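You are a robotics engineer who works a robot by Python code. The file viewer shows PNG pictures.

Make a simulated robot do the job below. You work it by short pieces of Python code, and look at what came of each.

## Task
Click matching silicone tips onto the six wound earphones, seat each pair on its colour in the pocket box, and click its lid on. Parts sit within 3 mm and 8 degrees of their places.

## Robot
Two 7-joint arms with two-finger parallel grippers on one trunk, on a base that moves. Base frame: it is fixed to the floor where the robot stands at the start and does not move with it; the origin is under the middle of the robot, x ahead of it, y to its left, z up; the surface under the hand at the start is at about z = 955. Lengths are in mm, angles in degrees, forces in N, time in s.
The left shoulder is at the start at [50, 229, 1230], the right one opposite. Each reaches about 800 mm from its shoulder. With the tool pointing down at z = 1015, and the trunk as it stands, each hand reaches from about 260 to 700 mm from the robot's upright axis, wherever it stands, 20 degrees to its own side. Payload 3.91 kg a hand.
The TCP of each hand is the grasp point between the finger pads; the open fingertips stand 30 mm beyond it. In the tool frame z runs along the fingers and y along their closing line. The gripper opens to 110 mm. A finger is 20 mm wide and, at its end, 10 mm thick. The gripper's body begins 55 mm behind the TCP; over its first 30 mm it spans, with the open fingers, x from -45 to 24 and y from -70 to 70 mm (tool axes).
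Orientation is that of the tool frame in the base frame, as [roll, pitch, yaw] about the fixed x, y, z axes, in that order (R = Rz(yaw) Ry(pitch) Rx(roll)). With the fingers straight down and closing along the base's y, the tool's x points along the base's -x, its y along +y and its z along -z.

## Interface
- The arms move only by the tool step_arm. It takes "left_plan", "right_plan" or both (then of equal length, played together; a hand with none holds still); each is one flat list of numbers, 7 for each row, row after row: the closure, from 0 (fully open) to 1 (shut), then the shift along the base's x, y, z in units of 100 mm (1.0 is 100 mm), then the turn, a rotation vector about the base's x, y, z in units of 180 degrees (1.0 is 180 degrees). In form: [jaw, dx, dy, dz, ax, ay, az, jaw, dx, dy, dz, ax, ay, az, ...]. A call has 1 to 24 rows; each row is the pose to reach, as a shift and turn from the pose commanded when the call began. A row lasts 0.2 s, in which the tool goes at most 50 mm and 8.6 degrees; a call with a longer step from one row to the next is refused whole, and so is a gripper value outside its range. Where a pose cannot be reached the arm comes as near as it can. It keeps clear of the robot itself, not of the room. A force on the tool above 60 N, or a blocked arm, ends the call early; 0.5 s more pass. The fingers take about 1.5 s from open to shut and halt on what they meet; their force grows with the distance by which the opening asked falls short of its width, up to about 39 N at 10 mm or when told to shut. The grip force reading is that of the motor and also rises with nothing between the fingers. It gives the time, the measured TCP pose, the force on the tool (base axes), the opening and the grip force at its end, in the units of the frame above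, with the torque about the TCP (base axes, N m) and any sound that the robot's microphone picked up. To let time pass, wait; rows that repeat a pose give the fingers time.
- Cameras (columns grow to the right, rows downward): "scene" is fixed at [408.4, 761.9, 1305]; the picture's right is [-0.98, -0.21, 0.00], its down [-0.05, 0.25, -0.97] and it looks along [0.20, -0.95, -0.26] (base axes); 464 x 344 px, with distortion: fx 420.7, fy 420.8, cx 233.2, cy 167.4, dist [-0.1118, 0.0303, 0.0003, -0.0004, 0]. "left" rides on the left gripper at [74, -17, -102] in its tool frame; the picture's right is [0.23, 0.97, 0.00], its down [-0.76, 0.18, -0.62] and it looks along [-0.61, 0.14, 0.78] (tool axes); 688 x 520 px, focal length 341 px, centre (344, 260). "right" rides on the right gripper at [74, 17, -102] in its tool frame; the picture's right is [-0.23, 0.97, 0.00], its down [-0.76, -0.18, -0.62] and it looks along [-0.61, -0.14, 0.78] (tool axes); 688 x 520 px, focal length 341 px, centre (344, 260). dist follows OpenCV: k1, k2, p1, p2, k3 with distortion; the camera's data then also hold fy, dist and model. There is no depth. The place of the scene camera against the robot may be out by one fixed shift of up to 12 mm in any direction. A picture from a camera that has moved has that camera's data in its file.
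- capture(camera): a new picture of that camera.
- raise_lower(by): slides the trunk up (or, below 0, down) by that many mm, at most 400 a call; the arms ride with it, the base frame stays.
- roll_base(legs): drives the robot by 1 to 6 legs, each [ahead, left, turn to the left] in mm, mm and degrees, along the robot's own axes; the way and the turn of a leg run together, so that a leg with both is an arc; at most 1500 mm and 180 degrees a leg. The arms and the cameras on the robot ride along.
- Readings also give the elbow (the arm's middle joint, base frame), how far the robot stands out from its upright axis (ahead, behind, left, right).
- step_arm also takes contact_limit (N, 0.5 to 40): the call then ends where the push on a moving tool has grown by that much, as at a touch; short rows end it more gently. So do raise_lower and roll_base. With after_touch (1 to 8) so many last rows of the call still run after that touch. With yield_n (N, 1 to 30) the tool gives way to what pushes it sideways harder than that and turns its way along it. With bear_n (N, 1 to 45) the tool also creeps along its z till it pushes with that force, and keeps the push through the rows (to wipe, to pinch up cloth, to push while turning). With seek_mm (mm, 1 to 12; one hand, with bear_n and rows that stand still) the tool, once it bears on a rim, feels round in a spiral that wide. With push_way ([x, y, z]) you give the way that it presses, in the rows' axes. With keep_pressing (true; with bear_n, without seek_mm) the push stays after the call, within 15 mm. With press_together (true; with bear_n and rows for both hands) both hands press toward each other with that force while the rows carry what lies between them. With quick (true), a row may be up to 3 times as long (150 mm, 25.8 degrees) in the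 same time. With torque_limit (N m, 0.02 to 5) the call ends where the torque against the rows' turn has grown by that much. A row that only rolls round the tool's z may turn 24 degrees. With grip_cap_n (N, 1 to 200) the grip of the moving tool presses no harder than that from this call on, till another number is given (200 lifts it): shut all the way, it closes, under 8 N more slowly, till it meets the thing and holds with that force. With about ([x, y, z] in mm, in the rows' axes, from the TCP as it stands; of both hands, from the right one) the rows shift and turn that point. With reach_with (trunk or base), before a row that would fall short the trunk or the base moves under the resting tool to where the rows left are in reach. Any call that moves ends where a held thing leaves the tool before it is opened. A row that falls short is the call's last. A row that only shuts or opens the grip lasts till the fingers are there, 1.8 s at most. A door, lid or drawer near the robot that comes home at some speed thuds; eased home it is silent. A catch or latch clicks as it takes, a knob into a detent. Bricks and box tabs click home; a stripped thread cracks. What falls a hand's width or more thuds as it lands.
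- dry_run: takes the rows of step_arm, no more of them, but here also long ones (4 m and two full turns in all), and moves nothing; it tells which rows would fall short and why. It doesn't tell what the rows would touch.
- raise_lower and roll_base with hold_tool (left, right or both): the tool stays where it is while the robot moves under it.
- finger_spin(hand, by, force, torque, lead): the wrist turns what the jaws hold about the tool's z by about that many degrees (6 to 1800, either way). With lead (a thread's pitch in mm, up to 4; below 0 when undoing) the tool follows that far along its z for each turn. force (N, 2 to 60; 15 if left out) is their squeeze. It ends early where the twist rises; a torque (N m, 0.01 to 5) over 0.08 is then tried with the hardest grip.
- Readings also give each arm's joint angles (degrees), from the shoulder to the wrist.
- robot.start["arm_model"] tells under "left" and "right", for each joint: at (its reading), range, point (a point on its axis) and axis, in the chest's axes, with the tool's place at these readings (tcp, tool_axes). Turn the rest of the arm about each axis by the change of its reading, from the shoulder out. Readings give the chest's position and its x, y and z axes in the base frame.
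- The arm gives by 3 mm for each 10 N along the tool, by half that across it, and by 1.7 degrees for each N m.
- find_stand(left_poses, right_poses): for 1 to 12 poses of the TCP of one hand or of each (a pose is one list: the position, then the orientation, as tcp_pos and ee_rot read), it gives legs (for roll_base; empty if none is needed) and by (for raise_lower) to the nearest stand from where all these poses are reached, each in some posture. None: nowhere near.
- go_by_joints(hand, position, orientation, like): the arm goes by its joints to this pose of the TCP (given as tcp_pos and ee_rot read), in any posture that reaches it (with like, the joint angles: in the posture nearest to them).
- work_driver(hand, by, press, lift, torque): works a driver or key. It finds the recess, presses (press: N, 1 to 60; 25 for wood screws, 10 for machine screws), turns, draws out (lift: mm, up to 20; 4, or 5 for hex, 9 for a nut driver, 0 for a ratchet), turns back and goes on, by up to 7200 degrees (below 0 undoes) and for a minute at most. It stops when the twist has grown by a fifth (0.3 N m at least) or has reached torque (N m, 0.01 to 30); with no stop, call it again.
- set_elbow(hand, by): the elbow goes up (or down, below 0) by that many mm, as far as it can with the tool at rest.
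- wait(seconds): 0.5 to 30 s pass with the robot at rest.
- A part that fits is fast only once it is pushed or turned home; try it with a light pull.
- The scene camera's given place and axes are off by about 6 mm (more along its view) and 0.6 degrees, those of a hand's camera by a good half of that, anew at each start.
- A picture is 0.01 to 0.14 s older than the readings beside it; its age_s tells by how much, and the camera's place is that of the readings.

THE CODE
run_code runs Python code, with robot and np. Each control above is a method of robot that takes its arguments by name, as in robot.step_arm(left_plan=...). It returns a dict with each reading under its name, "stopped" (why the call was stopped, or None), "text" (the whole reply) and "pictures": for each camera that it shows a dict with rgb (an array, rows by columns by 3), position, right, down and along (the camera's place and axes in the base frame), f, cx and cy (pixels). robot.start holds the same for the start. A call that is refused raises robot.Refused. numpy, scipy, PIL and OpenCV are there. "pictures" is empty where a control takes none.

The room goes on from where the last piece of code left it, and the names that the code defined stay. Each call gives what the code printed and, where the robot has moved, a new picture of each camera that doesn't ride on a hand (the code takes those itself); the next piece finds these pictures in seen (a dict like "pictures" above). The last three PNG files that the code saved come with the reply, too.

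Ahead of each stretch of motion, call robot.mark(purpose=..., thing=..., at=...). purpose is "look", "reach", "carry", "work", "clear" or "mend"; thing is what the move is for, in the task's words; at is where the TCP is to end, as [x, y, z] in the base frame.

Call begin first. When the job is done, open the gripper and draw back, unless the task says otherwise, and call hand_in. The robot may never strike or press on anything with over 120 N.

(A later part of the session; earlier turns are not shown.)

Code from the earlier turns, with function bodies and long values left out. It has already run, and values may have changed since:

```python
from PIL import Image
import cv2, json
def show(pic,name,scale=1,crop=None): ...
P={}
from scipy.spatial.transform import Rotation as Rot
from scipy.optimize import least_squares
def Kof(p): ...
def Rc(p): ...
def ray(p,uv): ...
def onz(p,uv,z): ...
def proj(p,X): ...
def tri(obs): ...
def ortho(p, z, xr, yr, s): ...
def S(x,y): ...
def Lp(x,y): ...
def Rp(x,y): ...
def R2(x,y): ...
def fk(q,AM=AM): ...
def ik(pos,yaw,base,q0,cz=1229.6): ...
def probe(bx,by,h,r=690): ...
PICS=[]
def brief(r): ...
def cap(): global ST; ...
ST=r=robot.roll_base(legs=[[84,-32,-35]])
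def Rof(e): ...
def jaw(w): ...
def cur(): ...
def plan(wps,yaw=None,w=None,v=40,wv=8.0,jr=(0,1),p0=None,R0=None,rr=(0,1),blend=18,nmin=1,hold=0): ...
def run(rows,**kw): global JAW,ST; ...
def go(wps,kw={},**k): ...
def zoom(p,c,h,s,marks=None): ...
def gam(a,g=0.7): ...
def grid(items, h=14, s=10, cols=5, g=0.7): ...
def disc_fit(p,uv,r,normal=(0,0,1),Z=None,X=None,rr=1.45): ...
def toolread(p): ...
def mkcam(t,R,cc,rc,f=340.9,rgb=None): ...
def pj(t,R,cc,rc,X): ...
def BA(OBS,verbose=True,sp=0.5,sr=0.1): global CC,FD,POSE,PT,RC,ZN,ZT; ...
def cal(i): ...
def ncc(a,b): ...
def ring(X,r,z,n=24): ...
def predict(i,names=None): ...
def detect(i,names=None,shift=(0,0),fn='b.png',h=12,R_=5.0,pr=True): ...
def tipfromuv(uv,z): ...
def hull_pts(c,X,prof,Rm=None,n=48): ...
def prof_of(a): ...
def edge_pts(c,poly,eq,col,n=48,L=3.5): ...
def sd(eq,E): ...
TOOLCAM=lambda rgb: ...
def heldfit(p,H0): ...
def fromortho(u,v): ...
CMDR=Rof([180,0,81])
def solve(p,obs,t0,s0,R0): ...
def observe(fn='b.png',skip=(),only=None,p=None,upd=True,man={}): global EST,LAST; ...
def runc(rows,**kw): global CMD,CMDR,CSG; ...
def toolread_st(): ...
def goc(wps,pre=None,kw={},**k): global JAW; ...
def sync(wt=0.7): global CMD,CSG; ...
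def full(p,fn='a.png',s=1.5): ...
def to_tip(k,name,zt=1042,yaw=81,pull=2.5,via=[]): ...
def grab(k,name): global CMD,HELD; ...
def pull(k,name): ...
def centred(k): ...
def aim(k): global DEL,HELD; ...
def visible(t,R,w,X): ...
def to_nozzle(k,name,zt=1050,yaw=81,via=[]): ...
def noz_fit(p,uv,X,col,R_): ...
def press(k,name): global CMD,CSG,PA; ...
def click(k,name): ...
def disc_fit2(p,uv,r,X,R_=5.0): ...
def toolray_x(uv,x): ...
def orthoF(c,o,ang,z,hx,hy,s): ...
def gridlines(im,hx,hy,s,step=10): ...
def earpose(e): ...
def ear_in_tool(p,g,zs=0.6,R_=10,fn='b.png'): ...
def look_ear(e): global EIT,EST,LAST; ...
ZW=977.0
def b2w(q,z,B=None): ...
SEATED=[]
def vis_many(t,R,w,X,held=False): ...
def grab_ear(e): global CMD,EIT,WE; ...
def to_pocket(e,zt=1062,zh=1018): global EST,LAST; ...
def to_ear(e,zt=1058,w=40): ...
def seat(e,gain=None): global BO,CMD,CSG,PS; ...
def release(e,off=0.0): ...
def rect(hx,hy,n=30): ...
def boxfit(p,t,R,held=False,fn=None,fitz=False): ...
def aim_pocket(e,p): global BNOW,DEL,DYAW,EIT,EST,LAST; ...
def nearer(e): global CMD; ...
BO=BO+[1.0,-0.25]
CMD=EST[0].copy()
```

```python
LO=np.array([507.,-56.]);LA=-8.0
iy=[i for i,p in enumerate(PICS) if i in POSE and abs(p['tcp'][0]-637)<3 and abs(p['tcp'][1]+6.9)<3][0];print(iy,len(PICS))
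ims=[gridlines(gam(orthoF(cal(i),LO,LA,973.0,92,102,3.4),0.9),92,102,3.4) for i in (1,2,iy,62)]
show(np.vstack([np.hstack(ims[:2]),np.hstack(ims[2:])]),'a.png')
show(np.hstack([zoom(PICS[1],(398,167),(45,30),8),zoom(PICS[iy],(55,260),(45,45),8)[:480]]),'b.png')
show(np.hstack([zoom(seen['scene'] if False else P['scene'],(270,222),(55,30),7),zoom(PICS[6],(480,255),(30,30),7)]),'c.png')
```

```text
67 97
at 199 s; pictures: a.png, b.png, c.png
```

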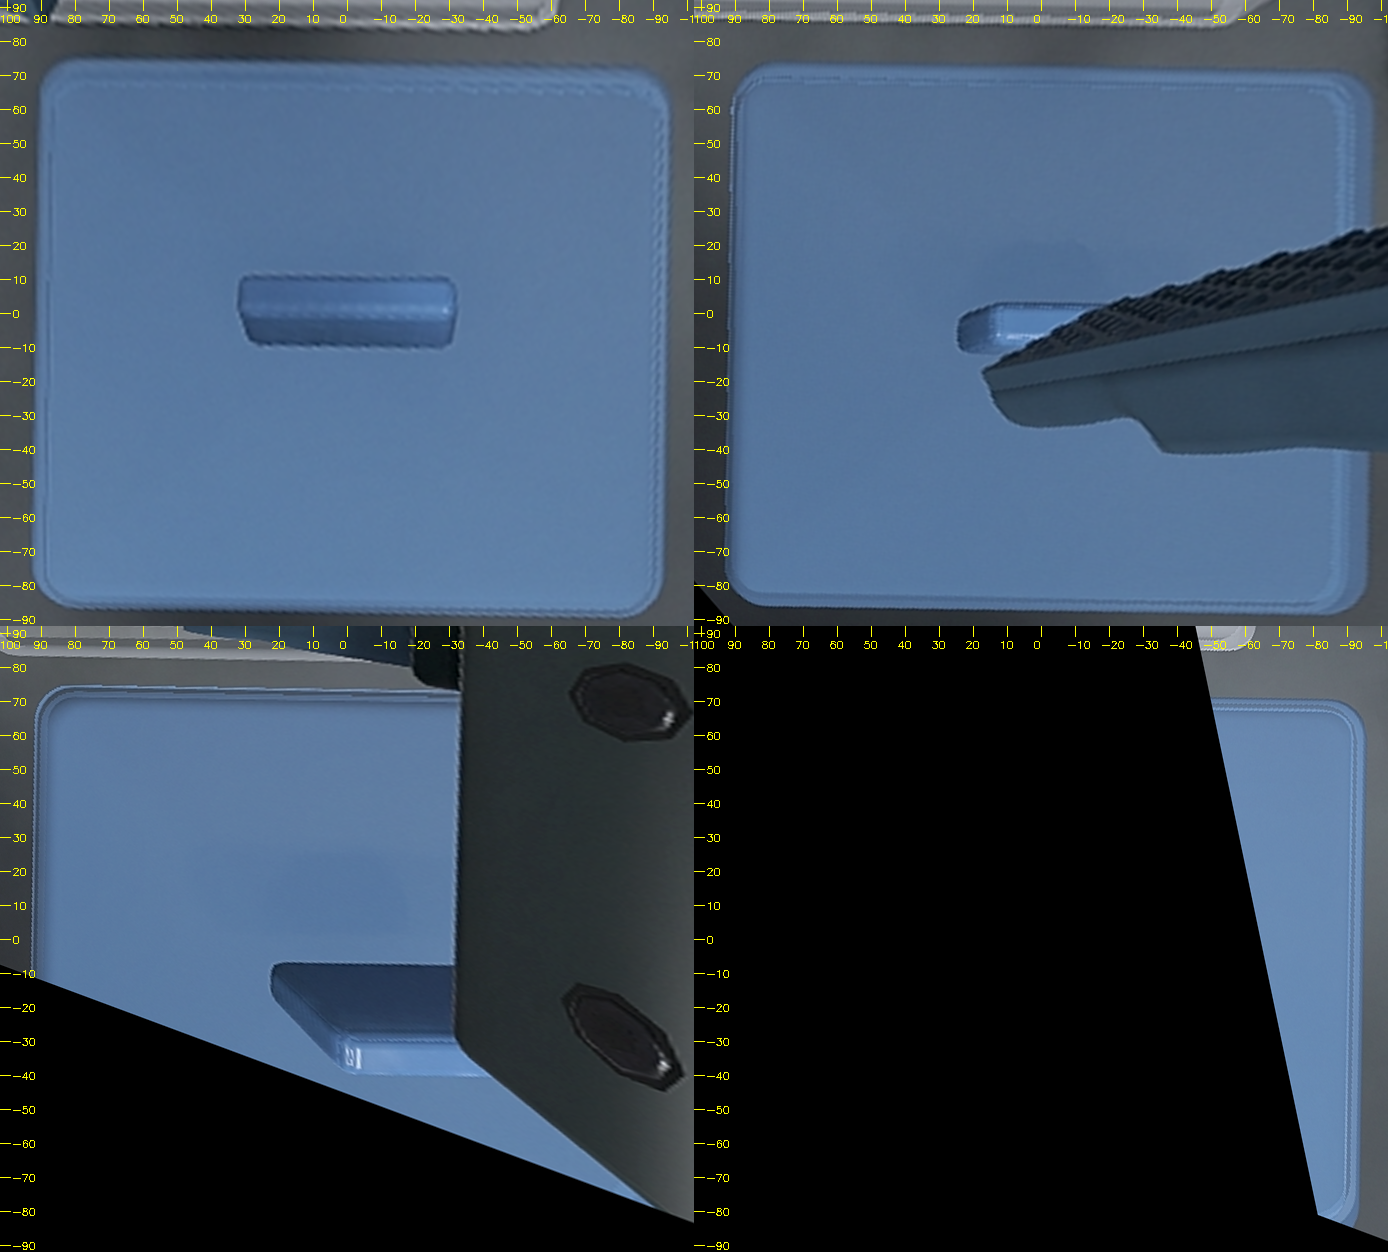

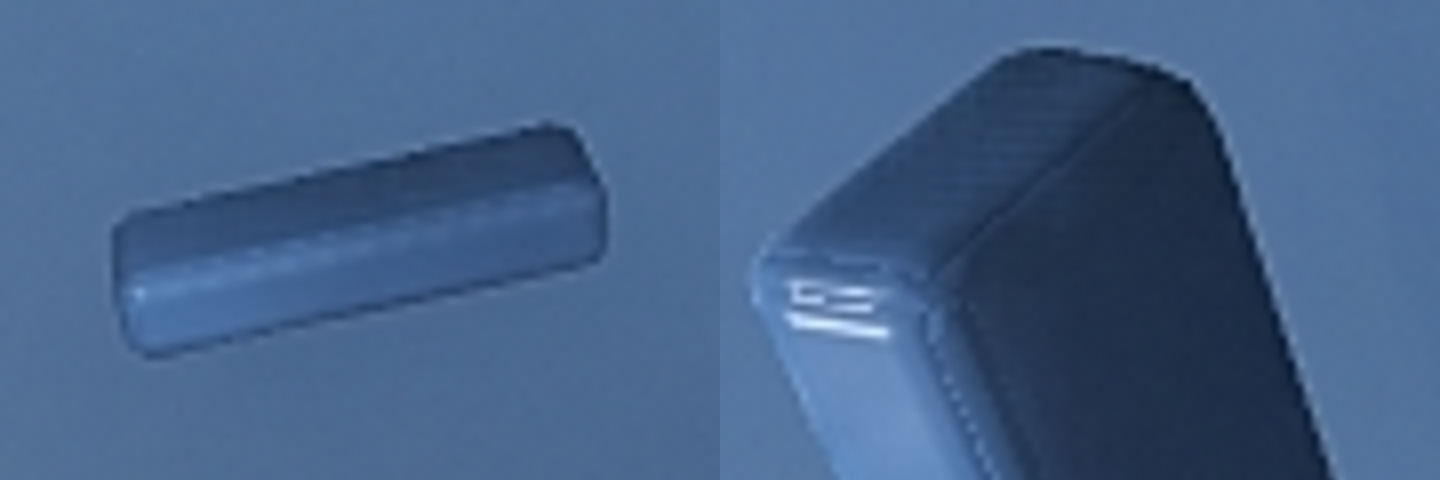

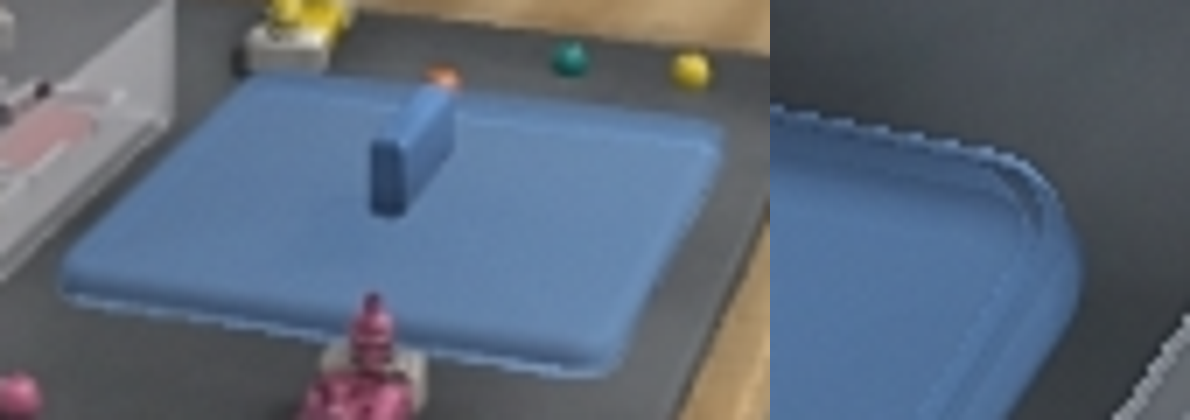

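```python
def rrect(hx,hy,r,n=8,m=14):
    out=[];nn=[]
    for k,(sx,sy) in enumerate([(1,1),(-1,1),(-1,-1),(1,-1)]):
        a=np.radians(90*k+np.linspace(0,90,n));c=np.array([sx*(hx-r),sy*(hy-r)])
        out.append(c+r*np.c_[np.cos(a),np.sin(a)]);nn.append(np.c_[np.cos(a),np.sin(a)])
        nx=[(-1,1),(-1,-1),(1,-1),(1,1)][k];c2=np.array([nx[0]*(hx-r),nx[1]*(hy-r)]);e=np.array([np.cos(a[-1]),np.sin(a[-1])])
        s=np.linspace(0,1,m+2)[1:-1,None];out.append(c+(c2-c)*s+r*e);nn.append(np.tile(e,(m,1)))
    return np.vstack(out),np.vstack(nn)
def lidpts(x,z0=967.6):
    q,_=rrect(x[3],x[4],x[5],m=30);q2,_=rrect(x[3]-x[7],x[4]-x[7],x[5]-x[7],m=30)
    return b2w(q,z0,x[:3]),b2w(q2,z0+x[6],x[:3])
def lid_edges(c,lo,hi,okmask,L=4):
    a,b=proj(c,lo),proj(c,hi)
    tg=np.roll(a,-1,0)-np.roll(a,1,0);n=np.c_[tg[:,1],-tg[:,0]];n/=np.linalg.norm(n,axis=1)[:,None]
    inw=proj(c,lo+0.02*(lo.mean(0)-lo))-a;n*=-np.sign((n*inw).sum(1))[:,None]
    top=((b-a)*n).sum(1)>0;base=np.where(top[:,None],b,a)
    s=np.arange(-L,L+.01,0.1);q=base[:,None]+n[:,None]*s[None,:,None]
    img=np.asarray(c['rgb']).astype(np.float32);bl=(img[...,2]-img[...,0])/(img.sum(2)+30)*300
    v=cv2.remap(bl,q[...,0].astype(np.float32),q[...,1].astype(np.float32),cv2.INTER_LINEAR)
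    vi,vo=v[:,:10].mean(1),v[:,-10:].mean(1);e=s[0]+np.clip((v-vo[:,None])/(vi-vo+1e-6)[:,None],0,1).sum(1)*0.1-0.05
    ok=okmask&(vi-vo>20)&(vo<25)&(np.abs(e)<L-1)
    return base+n*e[:,None],n,ok
def lid_res(c,lo,hi,E,n,ok): return np.minimum(((E-proj(c,lo))*n).sum(1),((E-proj(c,hi))*n).sum(1))[ok]
LX=np.array([500.2,-56,-9,80,93,10,8,1.0]);ids=[1,2,3,6,17,62,67,len(PICS)-1]
sv=SEATED;SEATED=[]
for it in range(3):
    lo,hi=lidpts(LX);D=[]
    for i in ids:
        c=cal(i);m=vis_many(*POSE[i],PICS[i]['w'],lo)&vis_many(*POSE[i],PICS[i]['w'],hi);D.append((c,)+lid_edges(c,lo,hi,m,L=5 if it==0 else 4))
    def res(x):
        out=[]
        for j,(c,E,n,ok) in enumerate(D):
            y=x[:8].copy();y[:2]+=x[8+2*j:10+2*j];out.append(lid_res(c,*lidpts(y),E,n,ok)/2)
        return np.r_[np.concatenate(out),x[8:]/0.6,(x[7]-1)/2]
    s=least_squares(res,np.r_[LX,np.zeros(2*len(ids))],loss='soft_l1',f_scale=0.3);LX=s.x[:8];print(LX,s.x[8:],np.median(np.abs(s.fun)),[int(d[3].sum()) for d in D])
SEATED=sv
def handle(c,zt,hx=5,hy=30,zb=977):
    q,_=rrect(hx,hy,2,n=3,m=4);return proj(c,np.vstack([b2w(q,zb,LX[:3]),b2w(q,zt,LX[:3])]))
show(np.hstack([zoom(PICS[1],(398,167),(45,30),8,handle(cal(1),999)),zoom(PICS[67],(55,260),(45,45),8,handle(cal(67),999))[:480]]),'b.png')
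```

```text
[499.25 -56.41  -8.9   79.86  92.69  11.41   8.46   0.45] [ 0.12  0.03 -0.11  0.12 -0.07 -0.28 -0.17 -0.08 -0.02  0.02 -0.2  -0.07  0.39  0.1   0.96  0.05] 0.08610446750491782 [150, 132, 44, 52, 18, 46, 40, 27]
[499.15 -56.37  -8.87  79.79  92.6   11.2    8.71   0.31] [ 0.05 -0.02 -0.04  0.18 -0.13 -0.21 -0.17 -0.08  0.02  0.17 -0.25 -0.08  0.63  0.07  0.9  -0.  ] 0.08162759338127551 [151, 133, 51, 52, 19, 46, 40, 24]
[499.13 -56.36  -8.87  79.78  92.6   11.14   8.75   0.31] [ 0.06 -0.01 -0.04  0.18 -0.11 -0.23 -0.16 -0.09 -0.01  0.18 -0.23 -0.09  0.62  0.07  0.71 -0.01] 0.08223880402688663 [151, 133, 51, 51, 19, 46, 40, 21]
at 199 s; pictures: b.png
```

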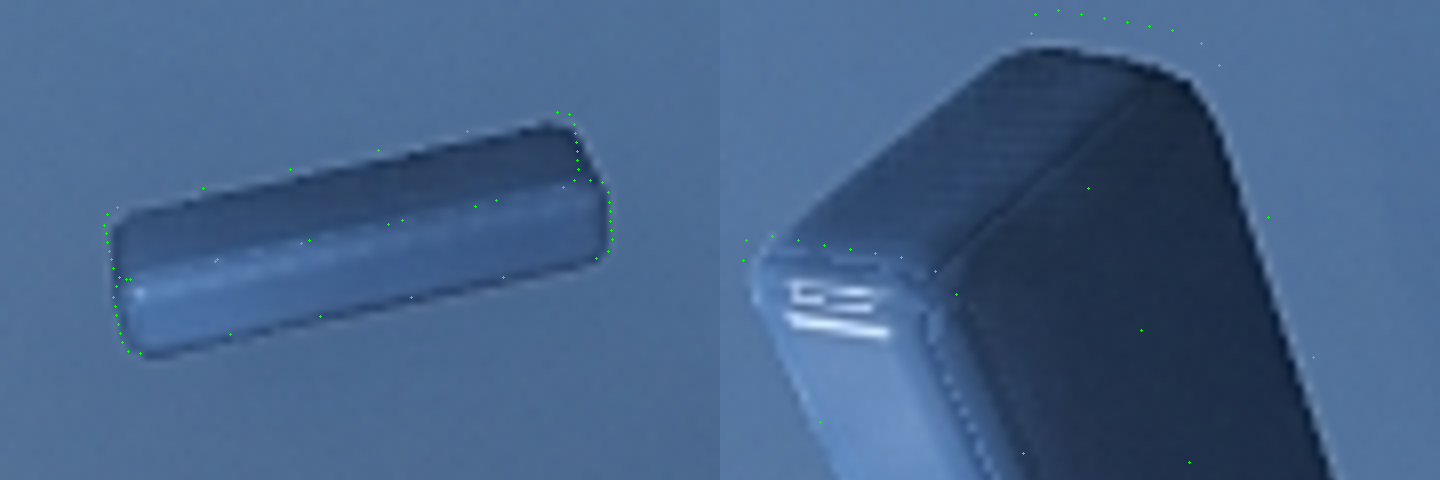

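```python
JL=[]
def keep(): JL.append((len(PICS)-1,np.array(ST['left_joint angles']),np.array(ST['chest position'])))
keep()
release('red',1.1)
p=cap();keep();tr,R=toolread(p);t=0.5*tr+0.5*CMD;B1,z=boxfit(p,t,R,held=True,fitz=True);POSE[len(PICS)-1]=(t+[0,0,ZW-z],R);print(B1,t)
robot.mark(purpose='reach',thing='lid of the pocket box',at=[LX[0],LX[1],1010])
goc([[CMD[0],CMD[1],1058],[LX[0],LX[1],1058],[LX[0],LX[1],1040]],yaw=90+LX[2],v=36,blend=16)
p=cap();keep();tr,R=toolread(p);t=0.65*tr+0.35*CMD;print(t,tr-CMD)
B2,z=boxfit(p,t,R,fitz=True,fn='a.png');print(B2);POSE[len(PICS)-1]=(t,R)
def lidfit(p,t,R,L0,z0=967.6,fn=None,zs=0.4):
    global SEATED
    sv=SEATED;SEATED=[];c=mkcam(t,R,CC,RC,rgb=p['rgb']);x=np.r_[L0[:3],0]
    f=lambda x:lidpts(np.r_[x[:3],LX[3:]],z0+x[3])
    for it in range(3):
        lo,hi=f(x);m=vis_many(t,R,p['w'],lo)&vis_many(t,R,p['w'],hi);E,n,ok=lid_edges(c,lo,hi,m,L=7 if it==0 else 4)
        s=least_squares(lambda y:np.r_[lid_res(c,*f(y),E,n,ok)/2,y[3]/zs*0.3,(y[:2]-L0[:2])*0.05],x,loss='soft_l1',f_scale=0.3);x=s.x
    SEATED=sv;print(' lid',x,int(ok.sum()),np.median(np.abs(s.fun)).round(2))
    if fn:
        a=gam(np.array(Image.fromarray(p['rgb']).resize((1376,1040),Image.BICUBIC)),0.8)[:780].copy()
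        for u in E[ok]: cv2.circle(a,(int(round(u[0]*2+.5)),int(round(u[1]*2+.5))),2,(255,0,0),-1)
        show(a,fn)
    return x
LF=lidfit(p,t,R,LX,fn='b.png');HOV=(t,R,p)
```

```text
t 199.6 stop None | pos [626.7, -88.1, 1004.3] rot [179.9, 0.3, 80.8] F [-0.9, -0.2, -0.2] T [0.02, -0.02, 0.01] w 28.3 g 0.0
   > left joints allow a turn about the tool's z of: [140.0, -200.0]
 box shift [ 0.41 -0.5  -0.04] 0.29 refined by [ 0.11  0.13 -0.07  0.25] score 30.4 n 222
[675.08 -55.1   -9.04] [ 626.12  -88.77 1004.13]
t 201.8 stop None | pos [500.1, -55.2, 1040.3] rot [179.9, 0.3, 80.8] F [0.7, -0.2, 0.1] T [0.0, 0.01, -0.01] w 28.3 g 0.1
   > left joints allow a turn about the tool's z of: [170.0, -170.0]
[ 499.47  -55.95 1039.85] [ 0.52  0.63 -0.22]
 box shift [ 0.5  -0.13  0.04] -0.19 refined by [ 0.21  0.11  0.04 -0.03] score 14.3 n 133
[675.17 -54.73  -8.96]
 lid [500.08 -57.34  -8.82  -1.13] 70 0.05
at 202 s; pictures: scene, a.png, b.png
```

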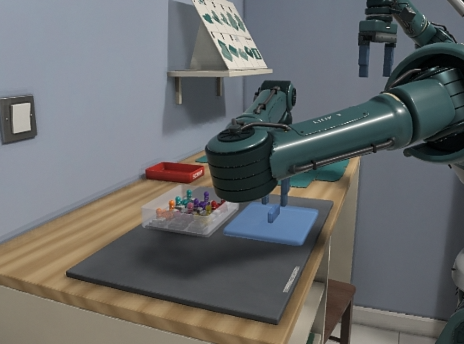

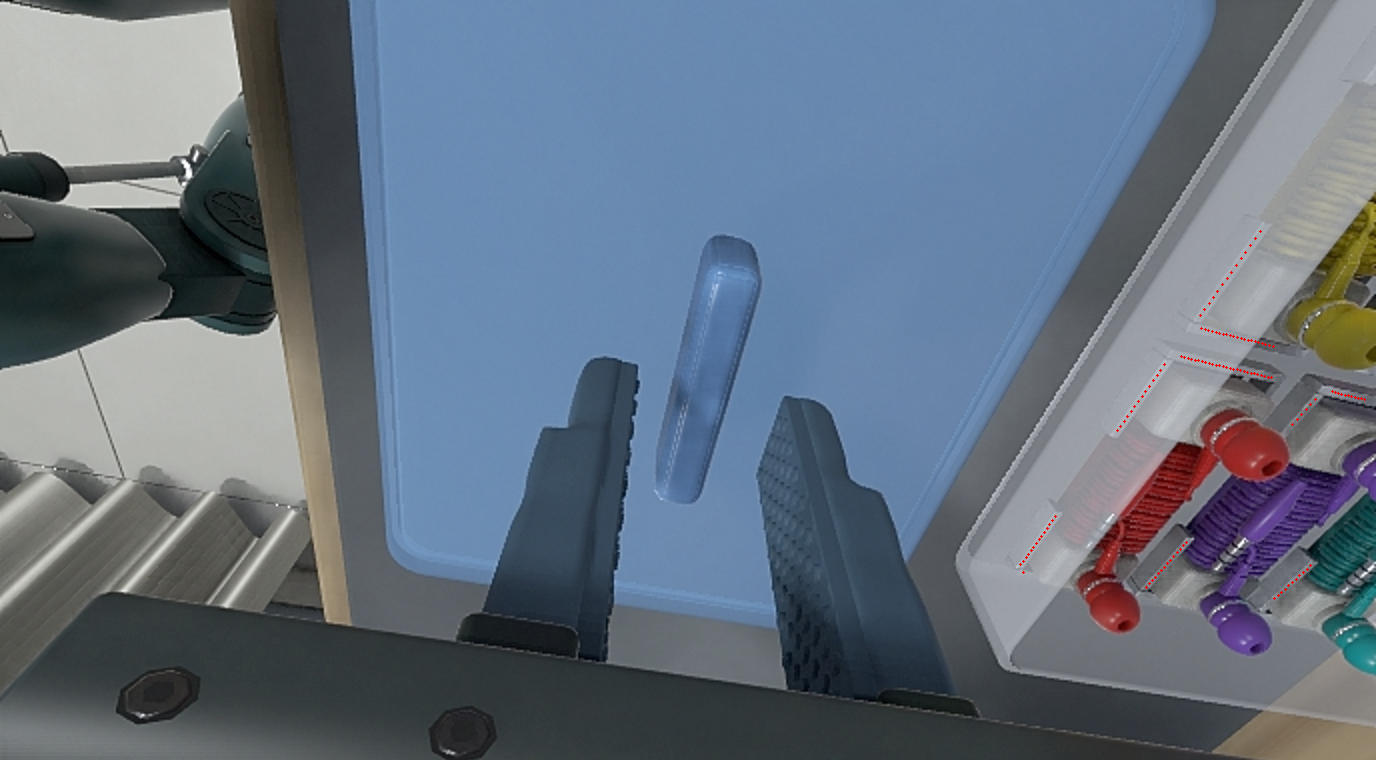

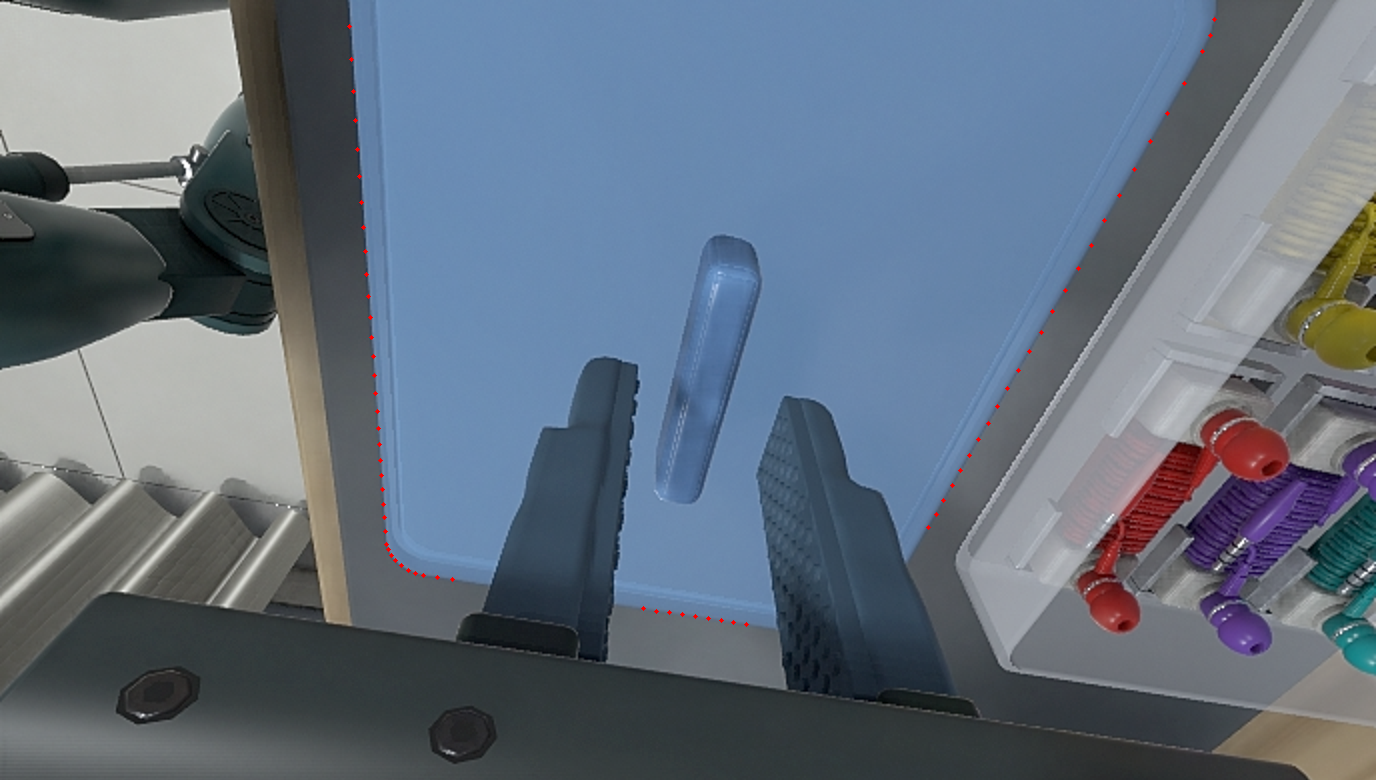

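```python
iH=len(PICS)-1
ids=[1,2,3,6,17,62,67,iH-2,iH]
sv=SEATED;SEATED=[]
for it in range(2):
    lo,hi=lidpts(LX);D=[]
    for i in ids:
        c=cal(i);m=vis_many(*POSE[i],PICS[i]['w'],lo)&vis_many(*POSE[i],PICS[i]['w'],hi);D.append((c,)+lid_edges(c,lo,hi,m,L=5))
    def res(x):
        out=[]
        for j,(c,E,n,ok) in enumerate(D):
            y=x[:8].copy();y[:2]+=x[8+3*j:10+3*j];out.append(lid_res(c,*lidpts(y,967.6+x[10+3*j]),E,n,ok)/2)
        return np.r_[np.concatenate(out),x[8:]/0.6*0.5,(x[7]-1)/2]
    s=least_squares(res,np.r_[LX,np.zeros(3*len(ids))],loss='soft_l1',f_scale=0.3);LX=s.x[:8]
print(LX,s.x[8:].reshape(-1,3).tolist()[-1],np.median(np.abs(s.fun)))
SEATED=sv
off=s.x[8:].reshape(-1,3)
ims=[]
for z in (977.5,999.5):
    ims.append(np.hstack([gridlines(gam(orthoF(cal(i),LX[:2]+off[ids.index(i),:2],LX[2],z+off[ids.index(i),2],20,40,5.8),0.9),20,40,5.8,5) for i in (1,67,iH)]))
show(np.vstack(ims),'a.png')
```

```text
[499.29 -56.45  -8.84  79.82  92.88  11.38   8.27   0.45] [0.7101021960767699, -0.36102456268817884, -0.35554391200408164] 0.08114896895593342
at 202 s; pictures: a.png
```

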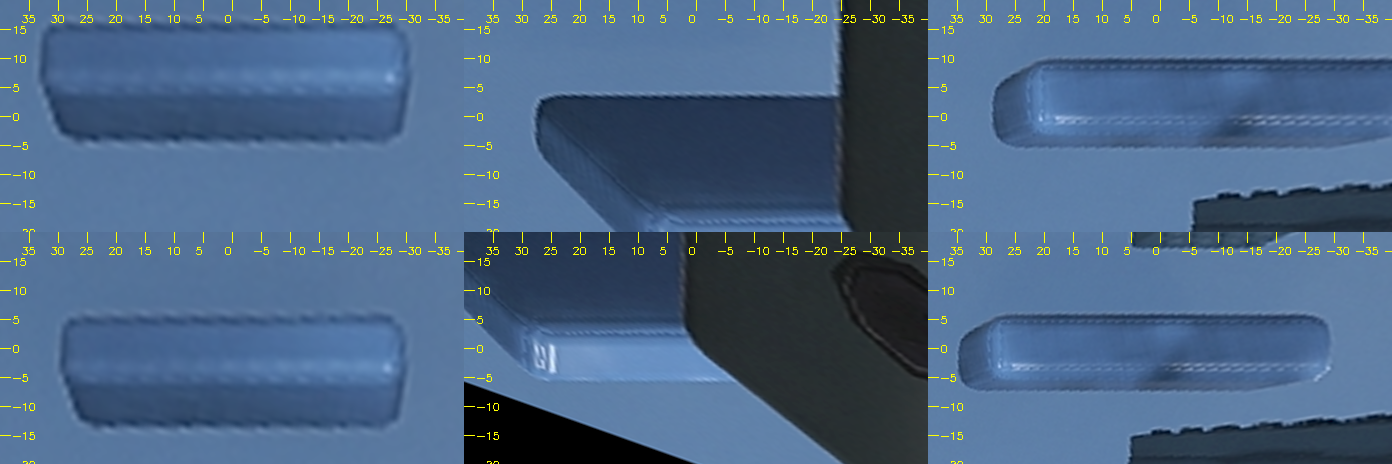

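```python
t,R,p=HOV;CMD=t.copy()
robot.mark(purpose='reach',thing='lid of the pocket box',at=[500,-56.8,1010.5])
rows=plan([[499.8,-56.5,1025],[499.8,-56.5,1010.8]],p0=CMD,R0=CMDR,w=20,v=10,blend=6)
rows[:,4:]+=np.linspace(0.3,1,len(rows))[:,None]*np.array([0,0,0.3/180])
last=rows[-1].copy();last[0]=1
r=runc(np.vstack([rows,last]),grip_cap_n=200)
p=cap();keep();tr,R=toolread(p);t=0.65*tr+0.35*CMD;print(t,tr-CMD)
B3,z=boxfit(p,t,R,fitz=True,fn='a.png');print(B3);POSE[len(PICS)-1]=(t,R)
LF=lidfit(p,t,R,np.r_[500,-56.8,-8.84],fn='b.png')
print('lid in tool',R.inv().apply(np.r_[LF[:2],967.6+LF[3]]-t))
GR=(t,R,p)
```

```text
t 203.9 stop None | pos [500.1, -57.2, 1011.0] rot [179.9, 0.3, 81.2] F [0.4, -0.1, -0.2] T [-0.02, 0.0, 0.03] w 11.0 g 39.0
   > left joints allow a turn about the tool's z of: [170.0, -180.0]
[ 499.27  -56.85 1010.82] [-0.82 -0.53  0.04]
 box shift [ 0.24  0.38 -0.12] -0.24 refined by [ 0.25  0.2  -0.06 -0.06] score 8.4 n 97
[674.91 -54.22  -9.12]
 lid [499.3  -56.83  -8.78  -0.72] 56 0.04
lid in tool [ 0.24 -0.06 43.94]
at 204 s; pictures: scene, a.png, b.png
```

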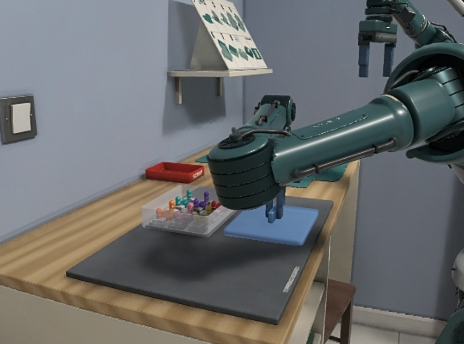

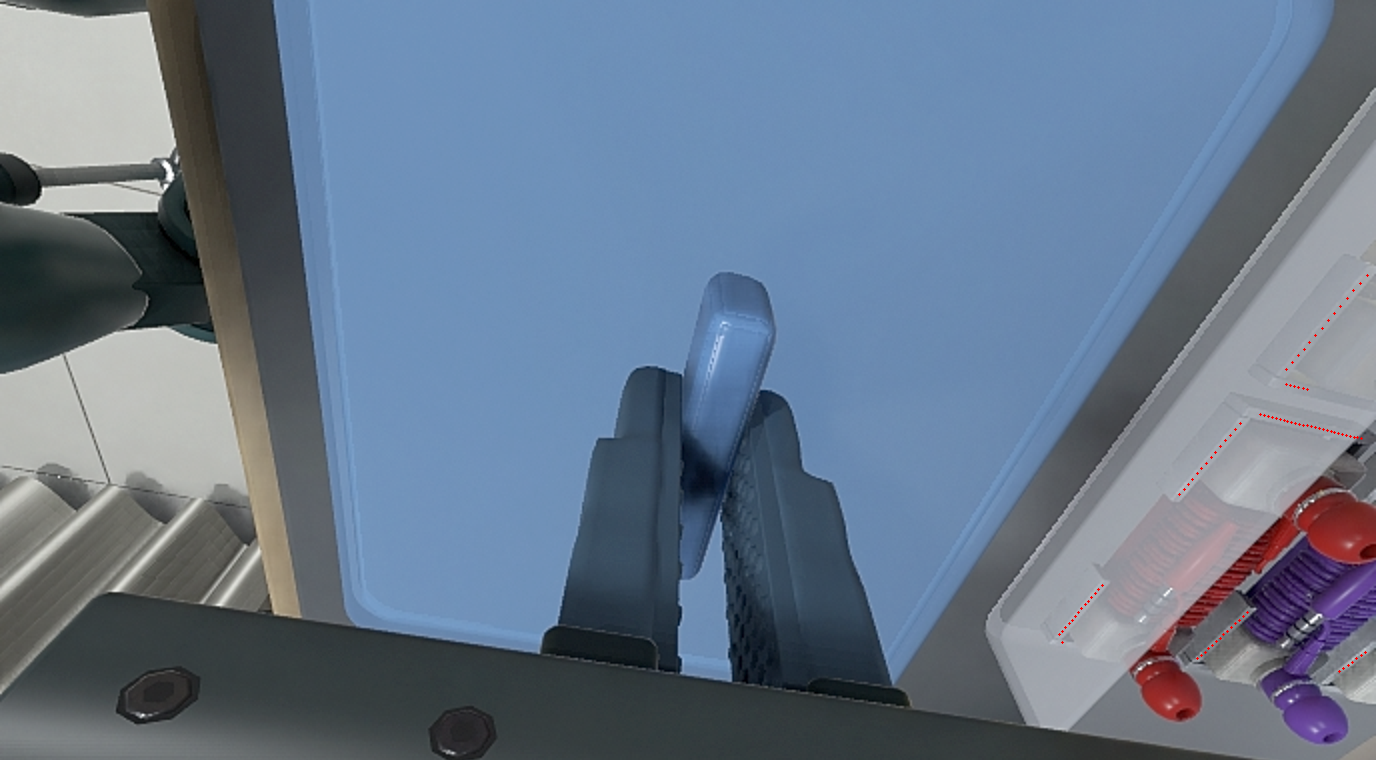

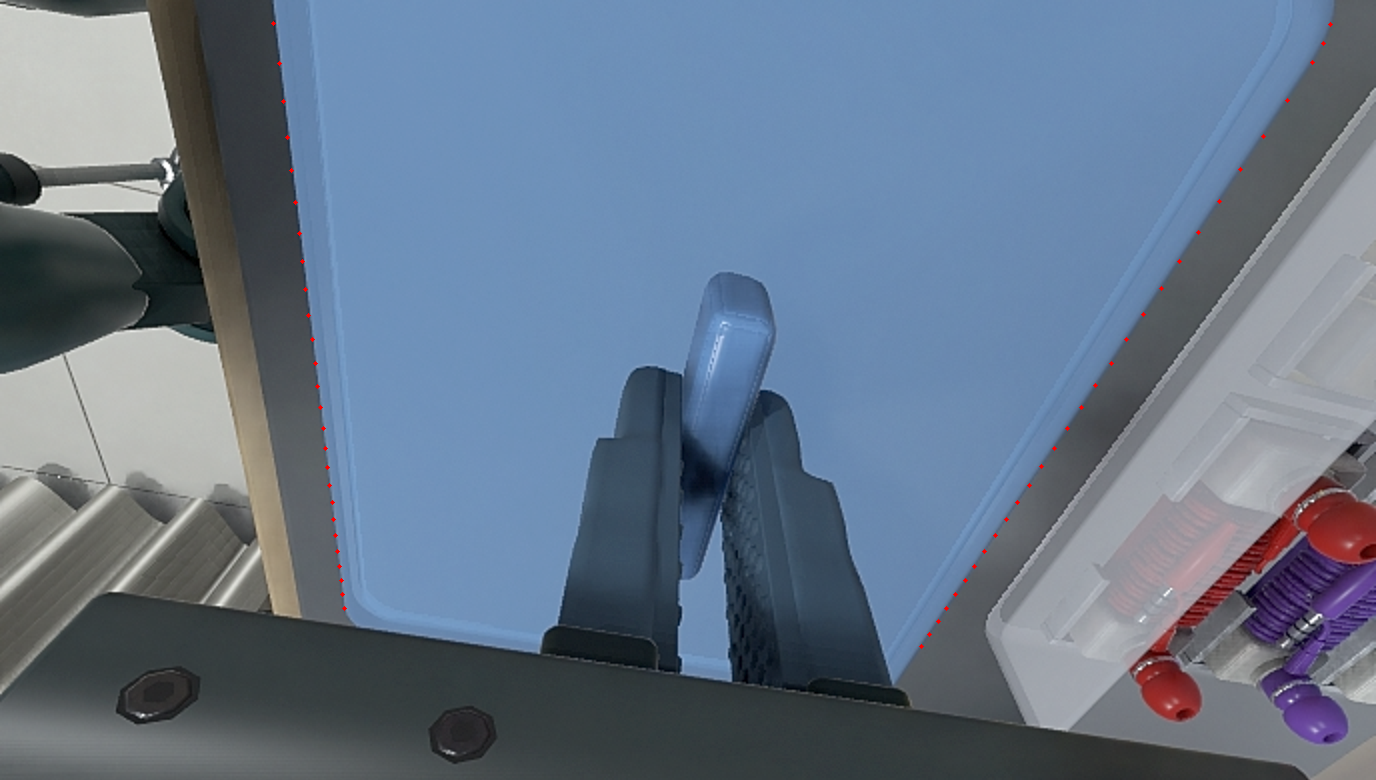

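```python
BX=np.array([675.1,-54.8,-9.03]);BO=BX[:2].copy()
CMD=GR[0].copy()
robot.mark(purpose='carry',thing='lid onto the pocket box',at=[BX[0],BX[1],1046])
rows=plan([[CMD[0],CMD[1],1073],[BX[0]-0.4,BX[1]-0.1,1073],[BX[0]-0.4,BX[1]-0.1,1058.5]],p0=CMD,R0=CMDR,v=26,blend=12)
rows[:,6]+=np.linspace(0,1,len(rows))*(-0.2/180)
r=runc(rows)
p=cap();keep();tr,R=toolread(p);print(tr,tr-CMD,R.as_euler('xyz',degrees=True))
LF=lidfit(p,tr,R,np.r_[tr[:2],-9],z0=tr[2]-43.5,fn='b.png');print('lid in tool',R.inv().apply(np.r_[LF[:2],tr[2]-43.5+LF[3]]-tr))
sc=robot.capture(camera='scene')['pictures']['scene'];show(zoom(sc,(190,195),(70,45),9),'c.png')
Rb=Rot.from_euler('z',-34.7,degrees=True)
for i,q,ch in JL:
    x=Rb.apply(fk(q)[0])+[69.7,-55.3,1229.7];print(i,x,(POSE[i][0] if i in POSE else tr)-x,toolread(PICS[i])[0]-x)
```

```text
t 206.8 stop None | pos [675.6, -53.4, 1059.1] rot [179.9, 0.3, 81.2] F [-0.3, -0.8, 0.7] T [0.01, -0.01, -0.01] w 11.0 g 39.3
   > left joints allow a turn about the tool's z of: [130.0, -210.0]
[ 676.02  -53.88 1058.87] [1.32 1.02 0.37] [179.89   0.31  81.31]
 lid [676.08 -54.08  -8.74  -0.68] 56 0.04
lid in tool [ 0.05  0.01 44.18]
96 [626.52 -89.97 997.59] [-0.57  0.53  7.  ] [-0.57  0.53  6.83]
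97 [626.6  -88.7  996.89] [-0.48 -0.07  6.94] [-0.32  0.6   7.07]
98 [ 499.93  -56.13 1032.57] [-0.46  0.17  7.28] [-0.28  0.39  7.2 ]
99 [ 499.73  -57.58 1003.77] [-0.46  0.73  7.05] [-0.75  0.55  7.07]
100 [ 676.37  -54.76 1051.38] [-0.35  0.88  7.49] [-0.35  0.88  7.49]
at 207 s; pictures: scene, b.png, c.png
```

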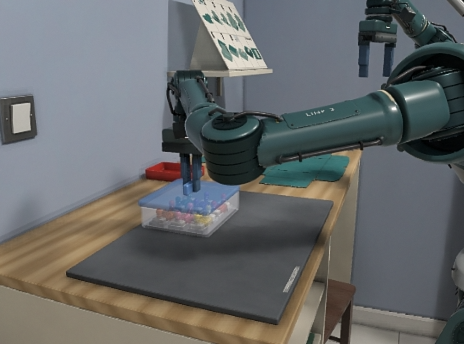

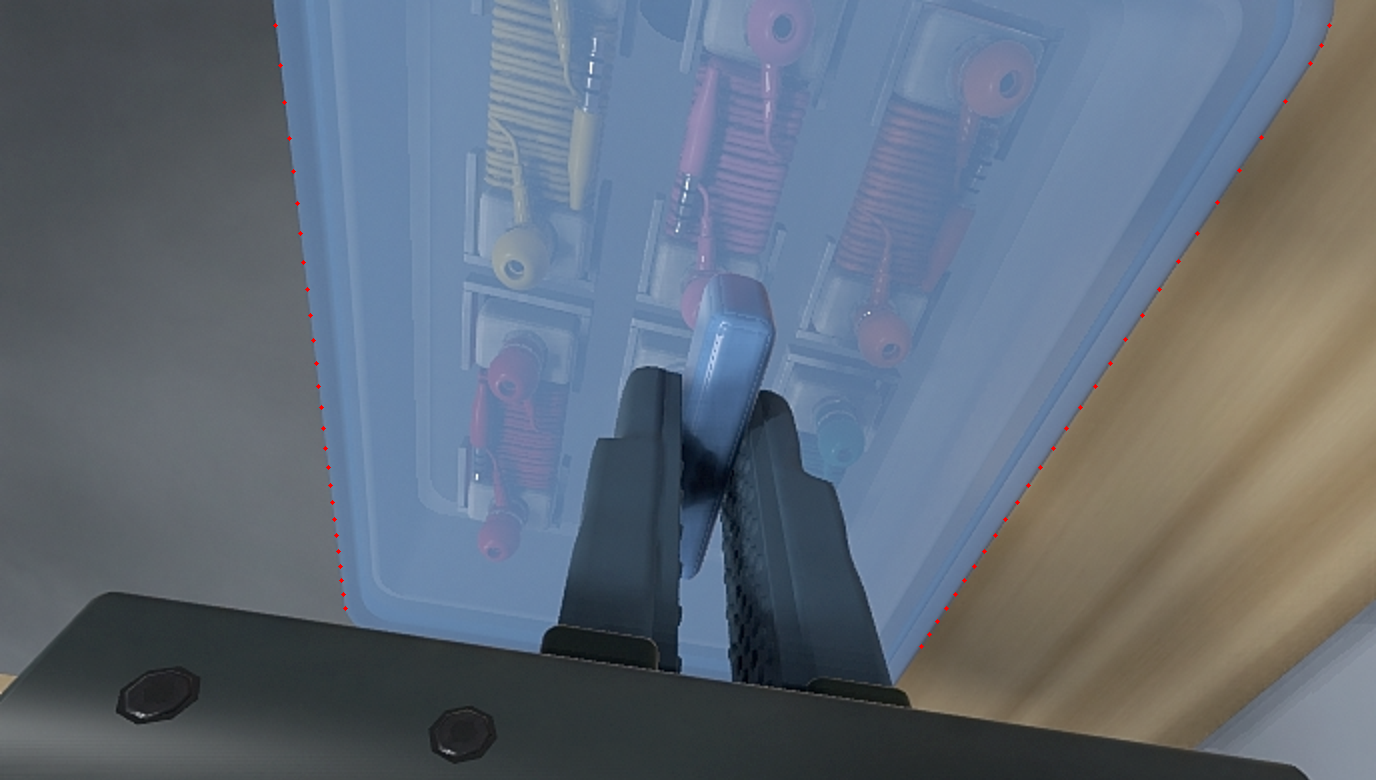

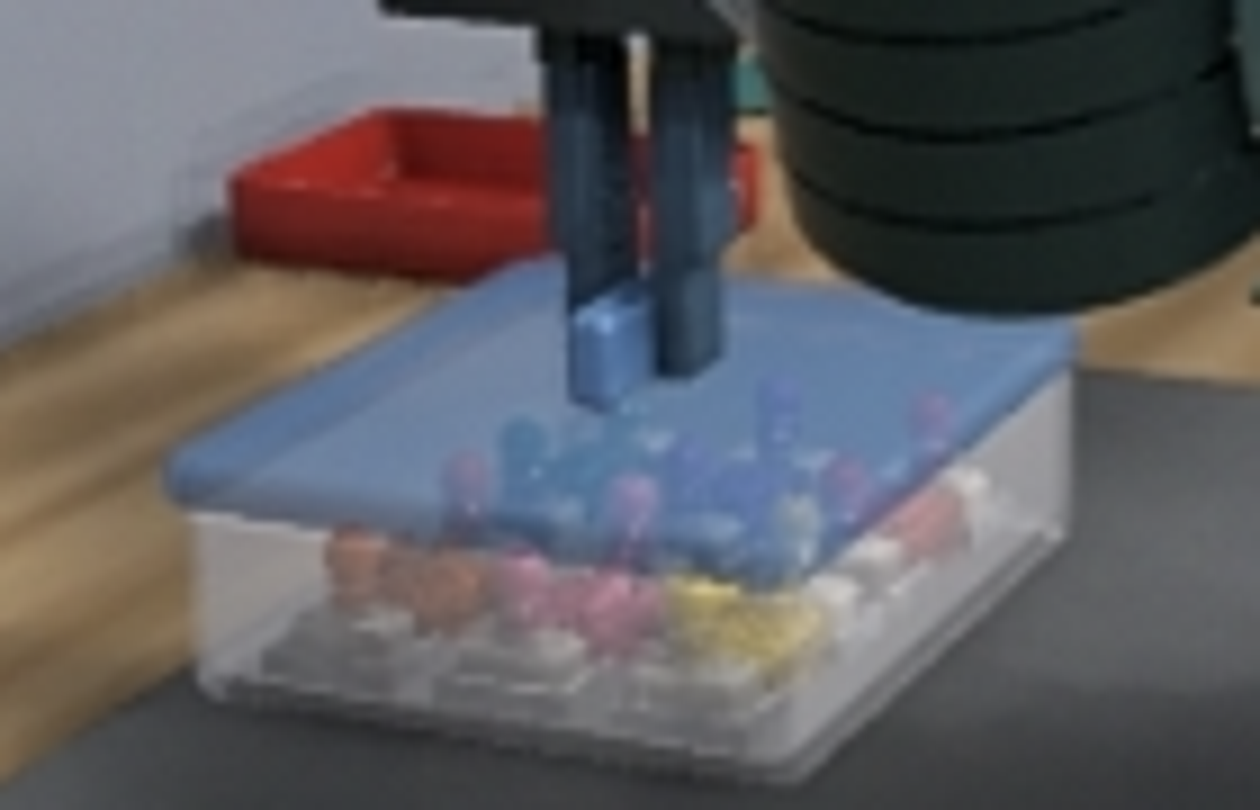

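```python
def enh(p):
    g=np.asarray(p['rgb']).astype(np.float32);g=np.clip((g.mean(2)-cv2.GaussianBlur(g.mean(2),(0,0),12))*4+120,0,255)
    q=dict(p);q['rgb']=np.repeat(g[...,None],3,2).astype(np.uint8);return q
def lid_vs_box(p):
    tr,R=toolread(p);t=Rb.apply(fk(np.array(ST['left_joint angles']))[0])+[69.7,-55.3,1229.7]+[-0.48,0.5,7.1]
    B,z=boxfit(enh(p),t,R,fitz=True,fn='a.png')
    L=t+R.apply([0.15,-0.03,43.8]);print(' hand',t,'box',B,'lid',L,'delta',B[:2]-L[:2],'dyaw',B[2]-(R.as_euler('xyz',degrees=True)[2]-90-0.03),'dz',ZW-z)
    return t,B,B[:2]-L[:2]
t,B,dl=lid_vs_box(p)
```

```text
box shift [-0.11  0.23  0.14] -0.34 refined by [ 0.13 -0.46 -0.11 -0.45] score 27.2 n 223
 hand [ 675.89  -54.26 1058.48] box [674.99 -54.57  -8.86] lid [ 675.93  -54.35 1014.68] delta [-0.94 -0.22] dyaw -0.14342584277872916 dz 0.33672976991215364
at 207 s; pictures: a.png
```

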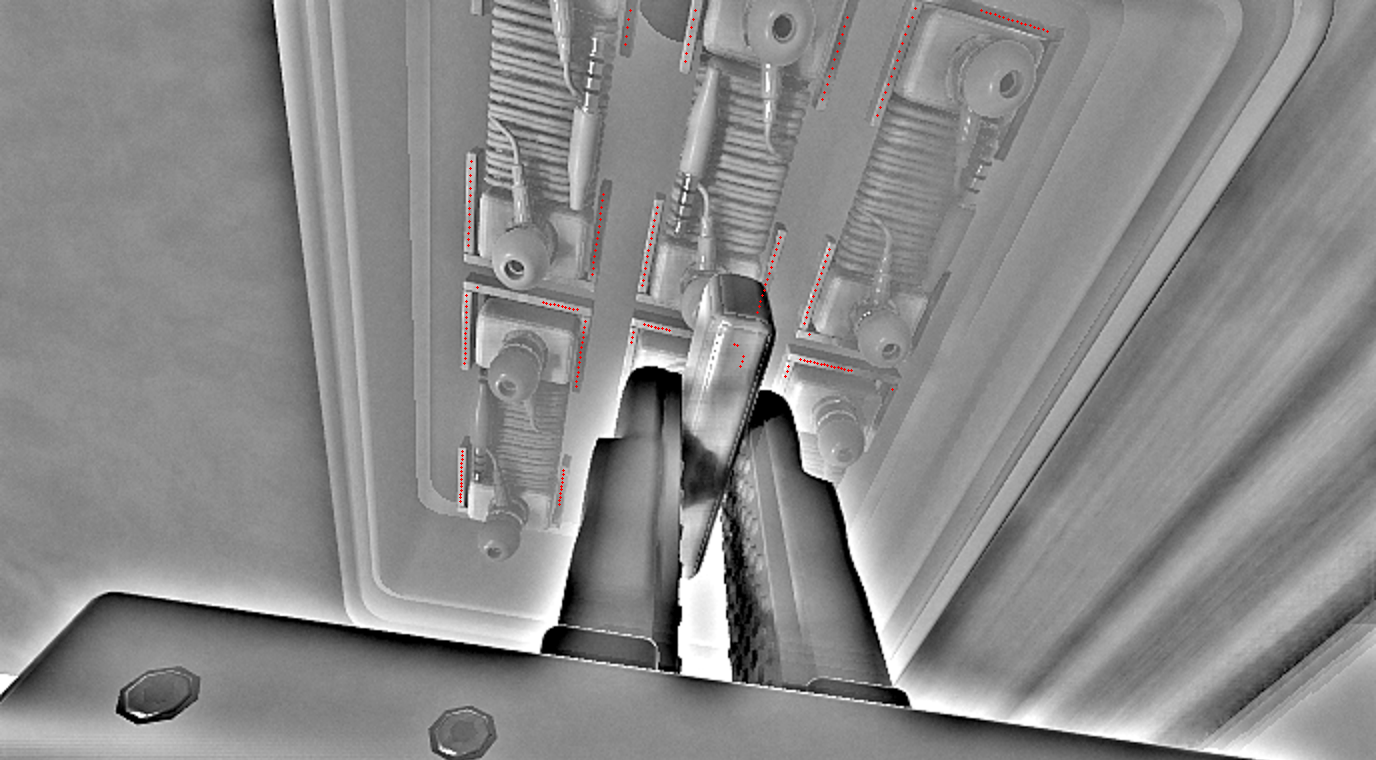

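```python
CMD=t.copy()
robot.mark(purpose='carry',thing='lid onto the pocket box',at=[675,-54.6,1046])
r=runc([[1,-0.003,-0.001,-z/100,0,0,0] for z in np.arange(1.2,19,1.6)],contact_limit=5)
p=cap();t,B,dl=lid_vs_box(p)
sc=robot.capture(camera='scene')['pictures']['scene'];show(zoom(sc,(190,195),(70,45),9),'c.png')
```

```text
t 209.2 stop stopped in row 10 (left hand): the force on the tool changed by as much as was asked; the commanded pose now lies on the row's line, as far along as the tool got | pos [674.8, -54.0, 1049.0] rot [179.9, 0.3, 81.2] F [0.4, 0.0, 0.0] T [0.05, 0.05, -0.02] w 11.0 g 38.7
   > left joints allow a turn about the tool's z of: [130.0, -210.0]
   > stopped in row 10 (left hand): the force on the tool changed by as much as was asked; the commanded pose now lies on the row's line, as far along as the tool got
 box shift [0.08 2.12 0.26] -0.37 refined by [ 0.2  -0.07 -0.14 -0.22] score 24.7 n 210
 hand [ 674.89  -53.81 1048.37] box [675.18 -52.68  -8.74] lid [ 674.94  -53.87 1004.57] delta [0.23 1.19] dyaw -0.012444525413293661 dz 0.36586932095224256
at 209 s; pictures: scene, a.png, c.png
```

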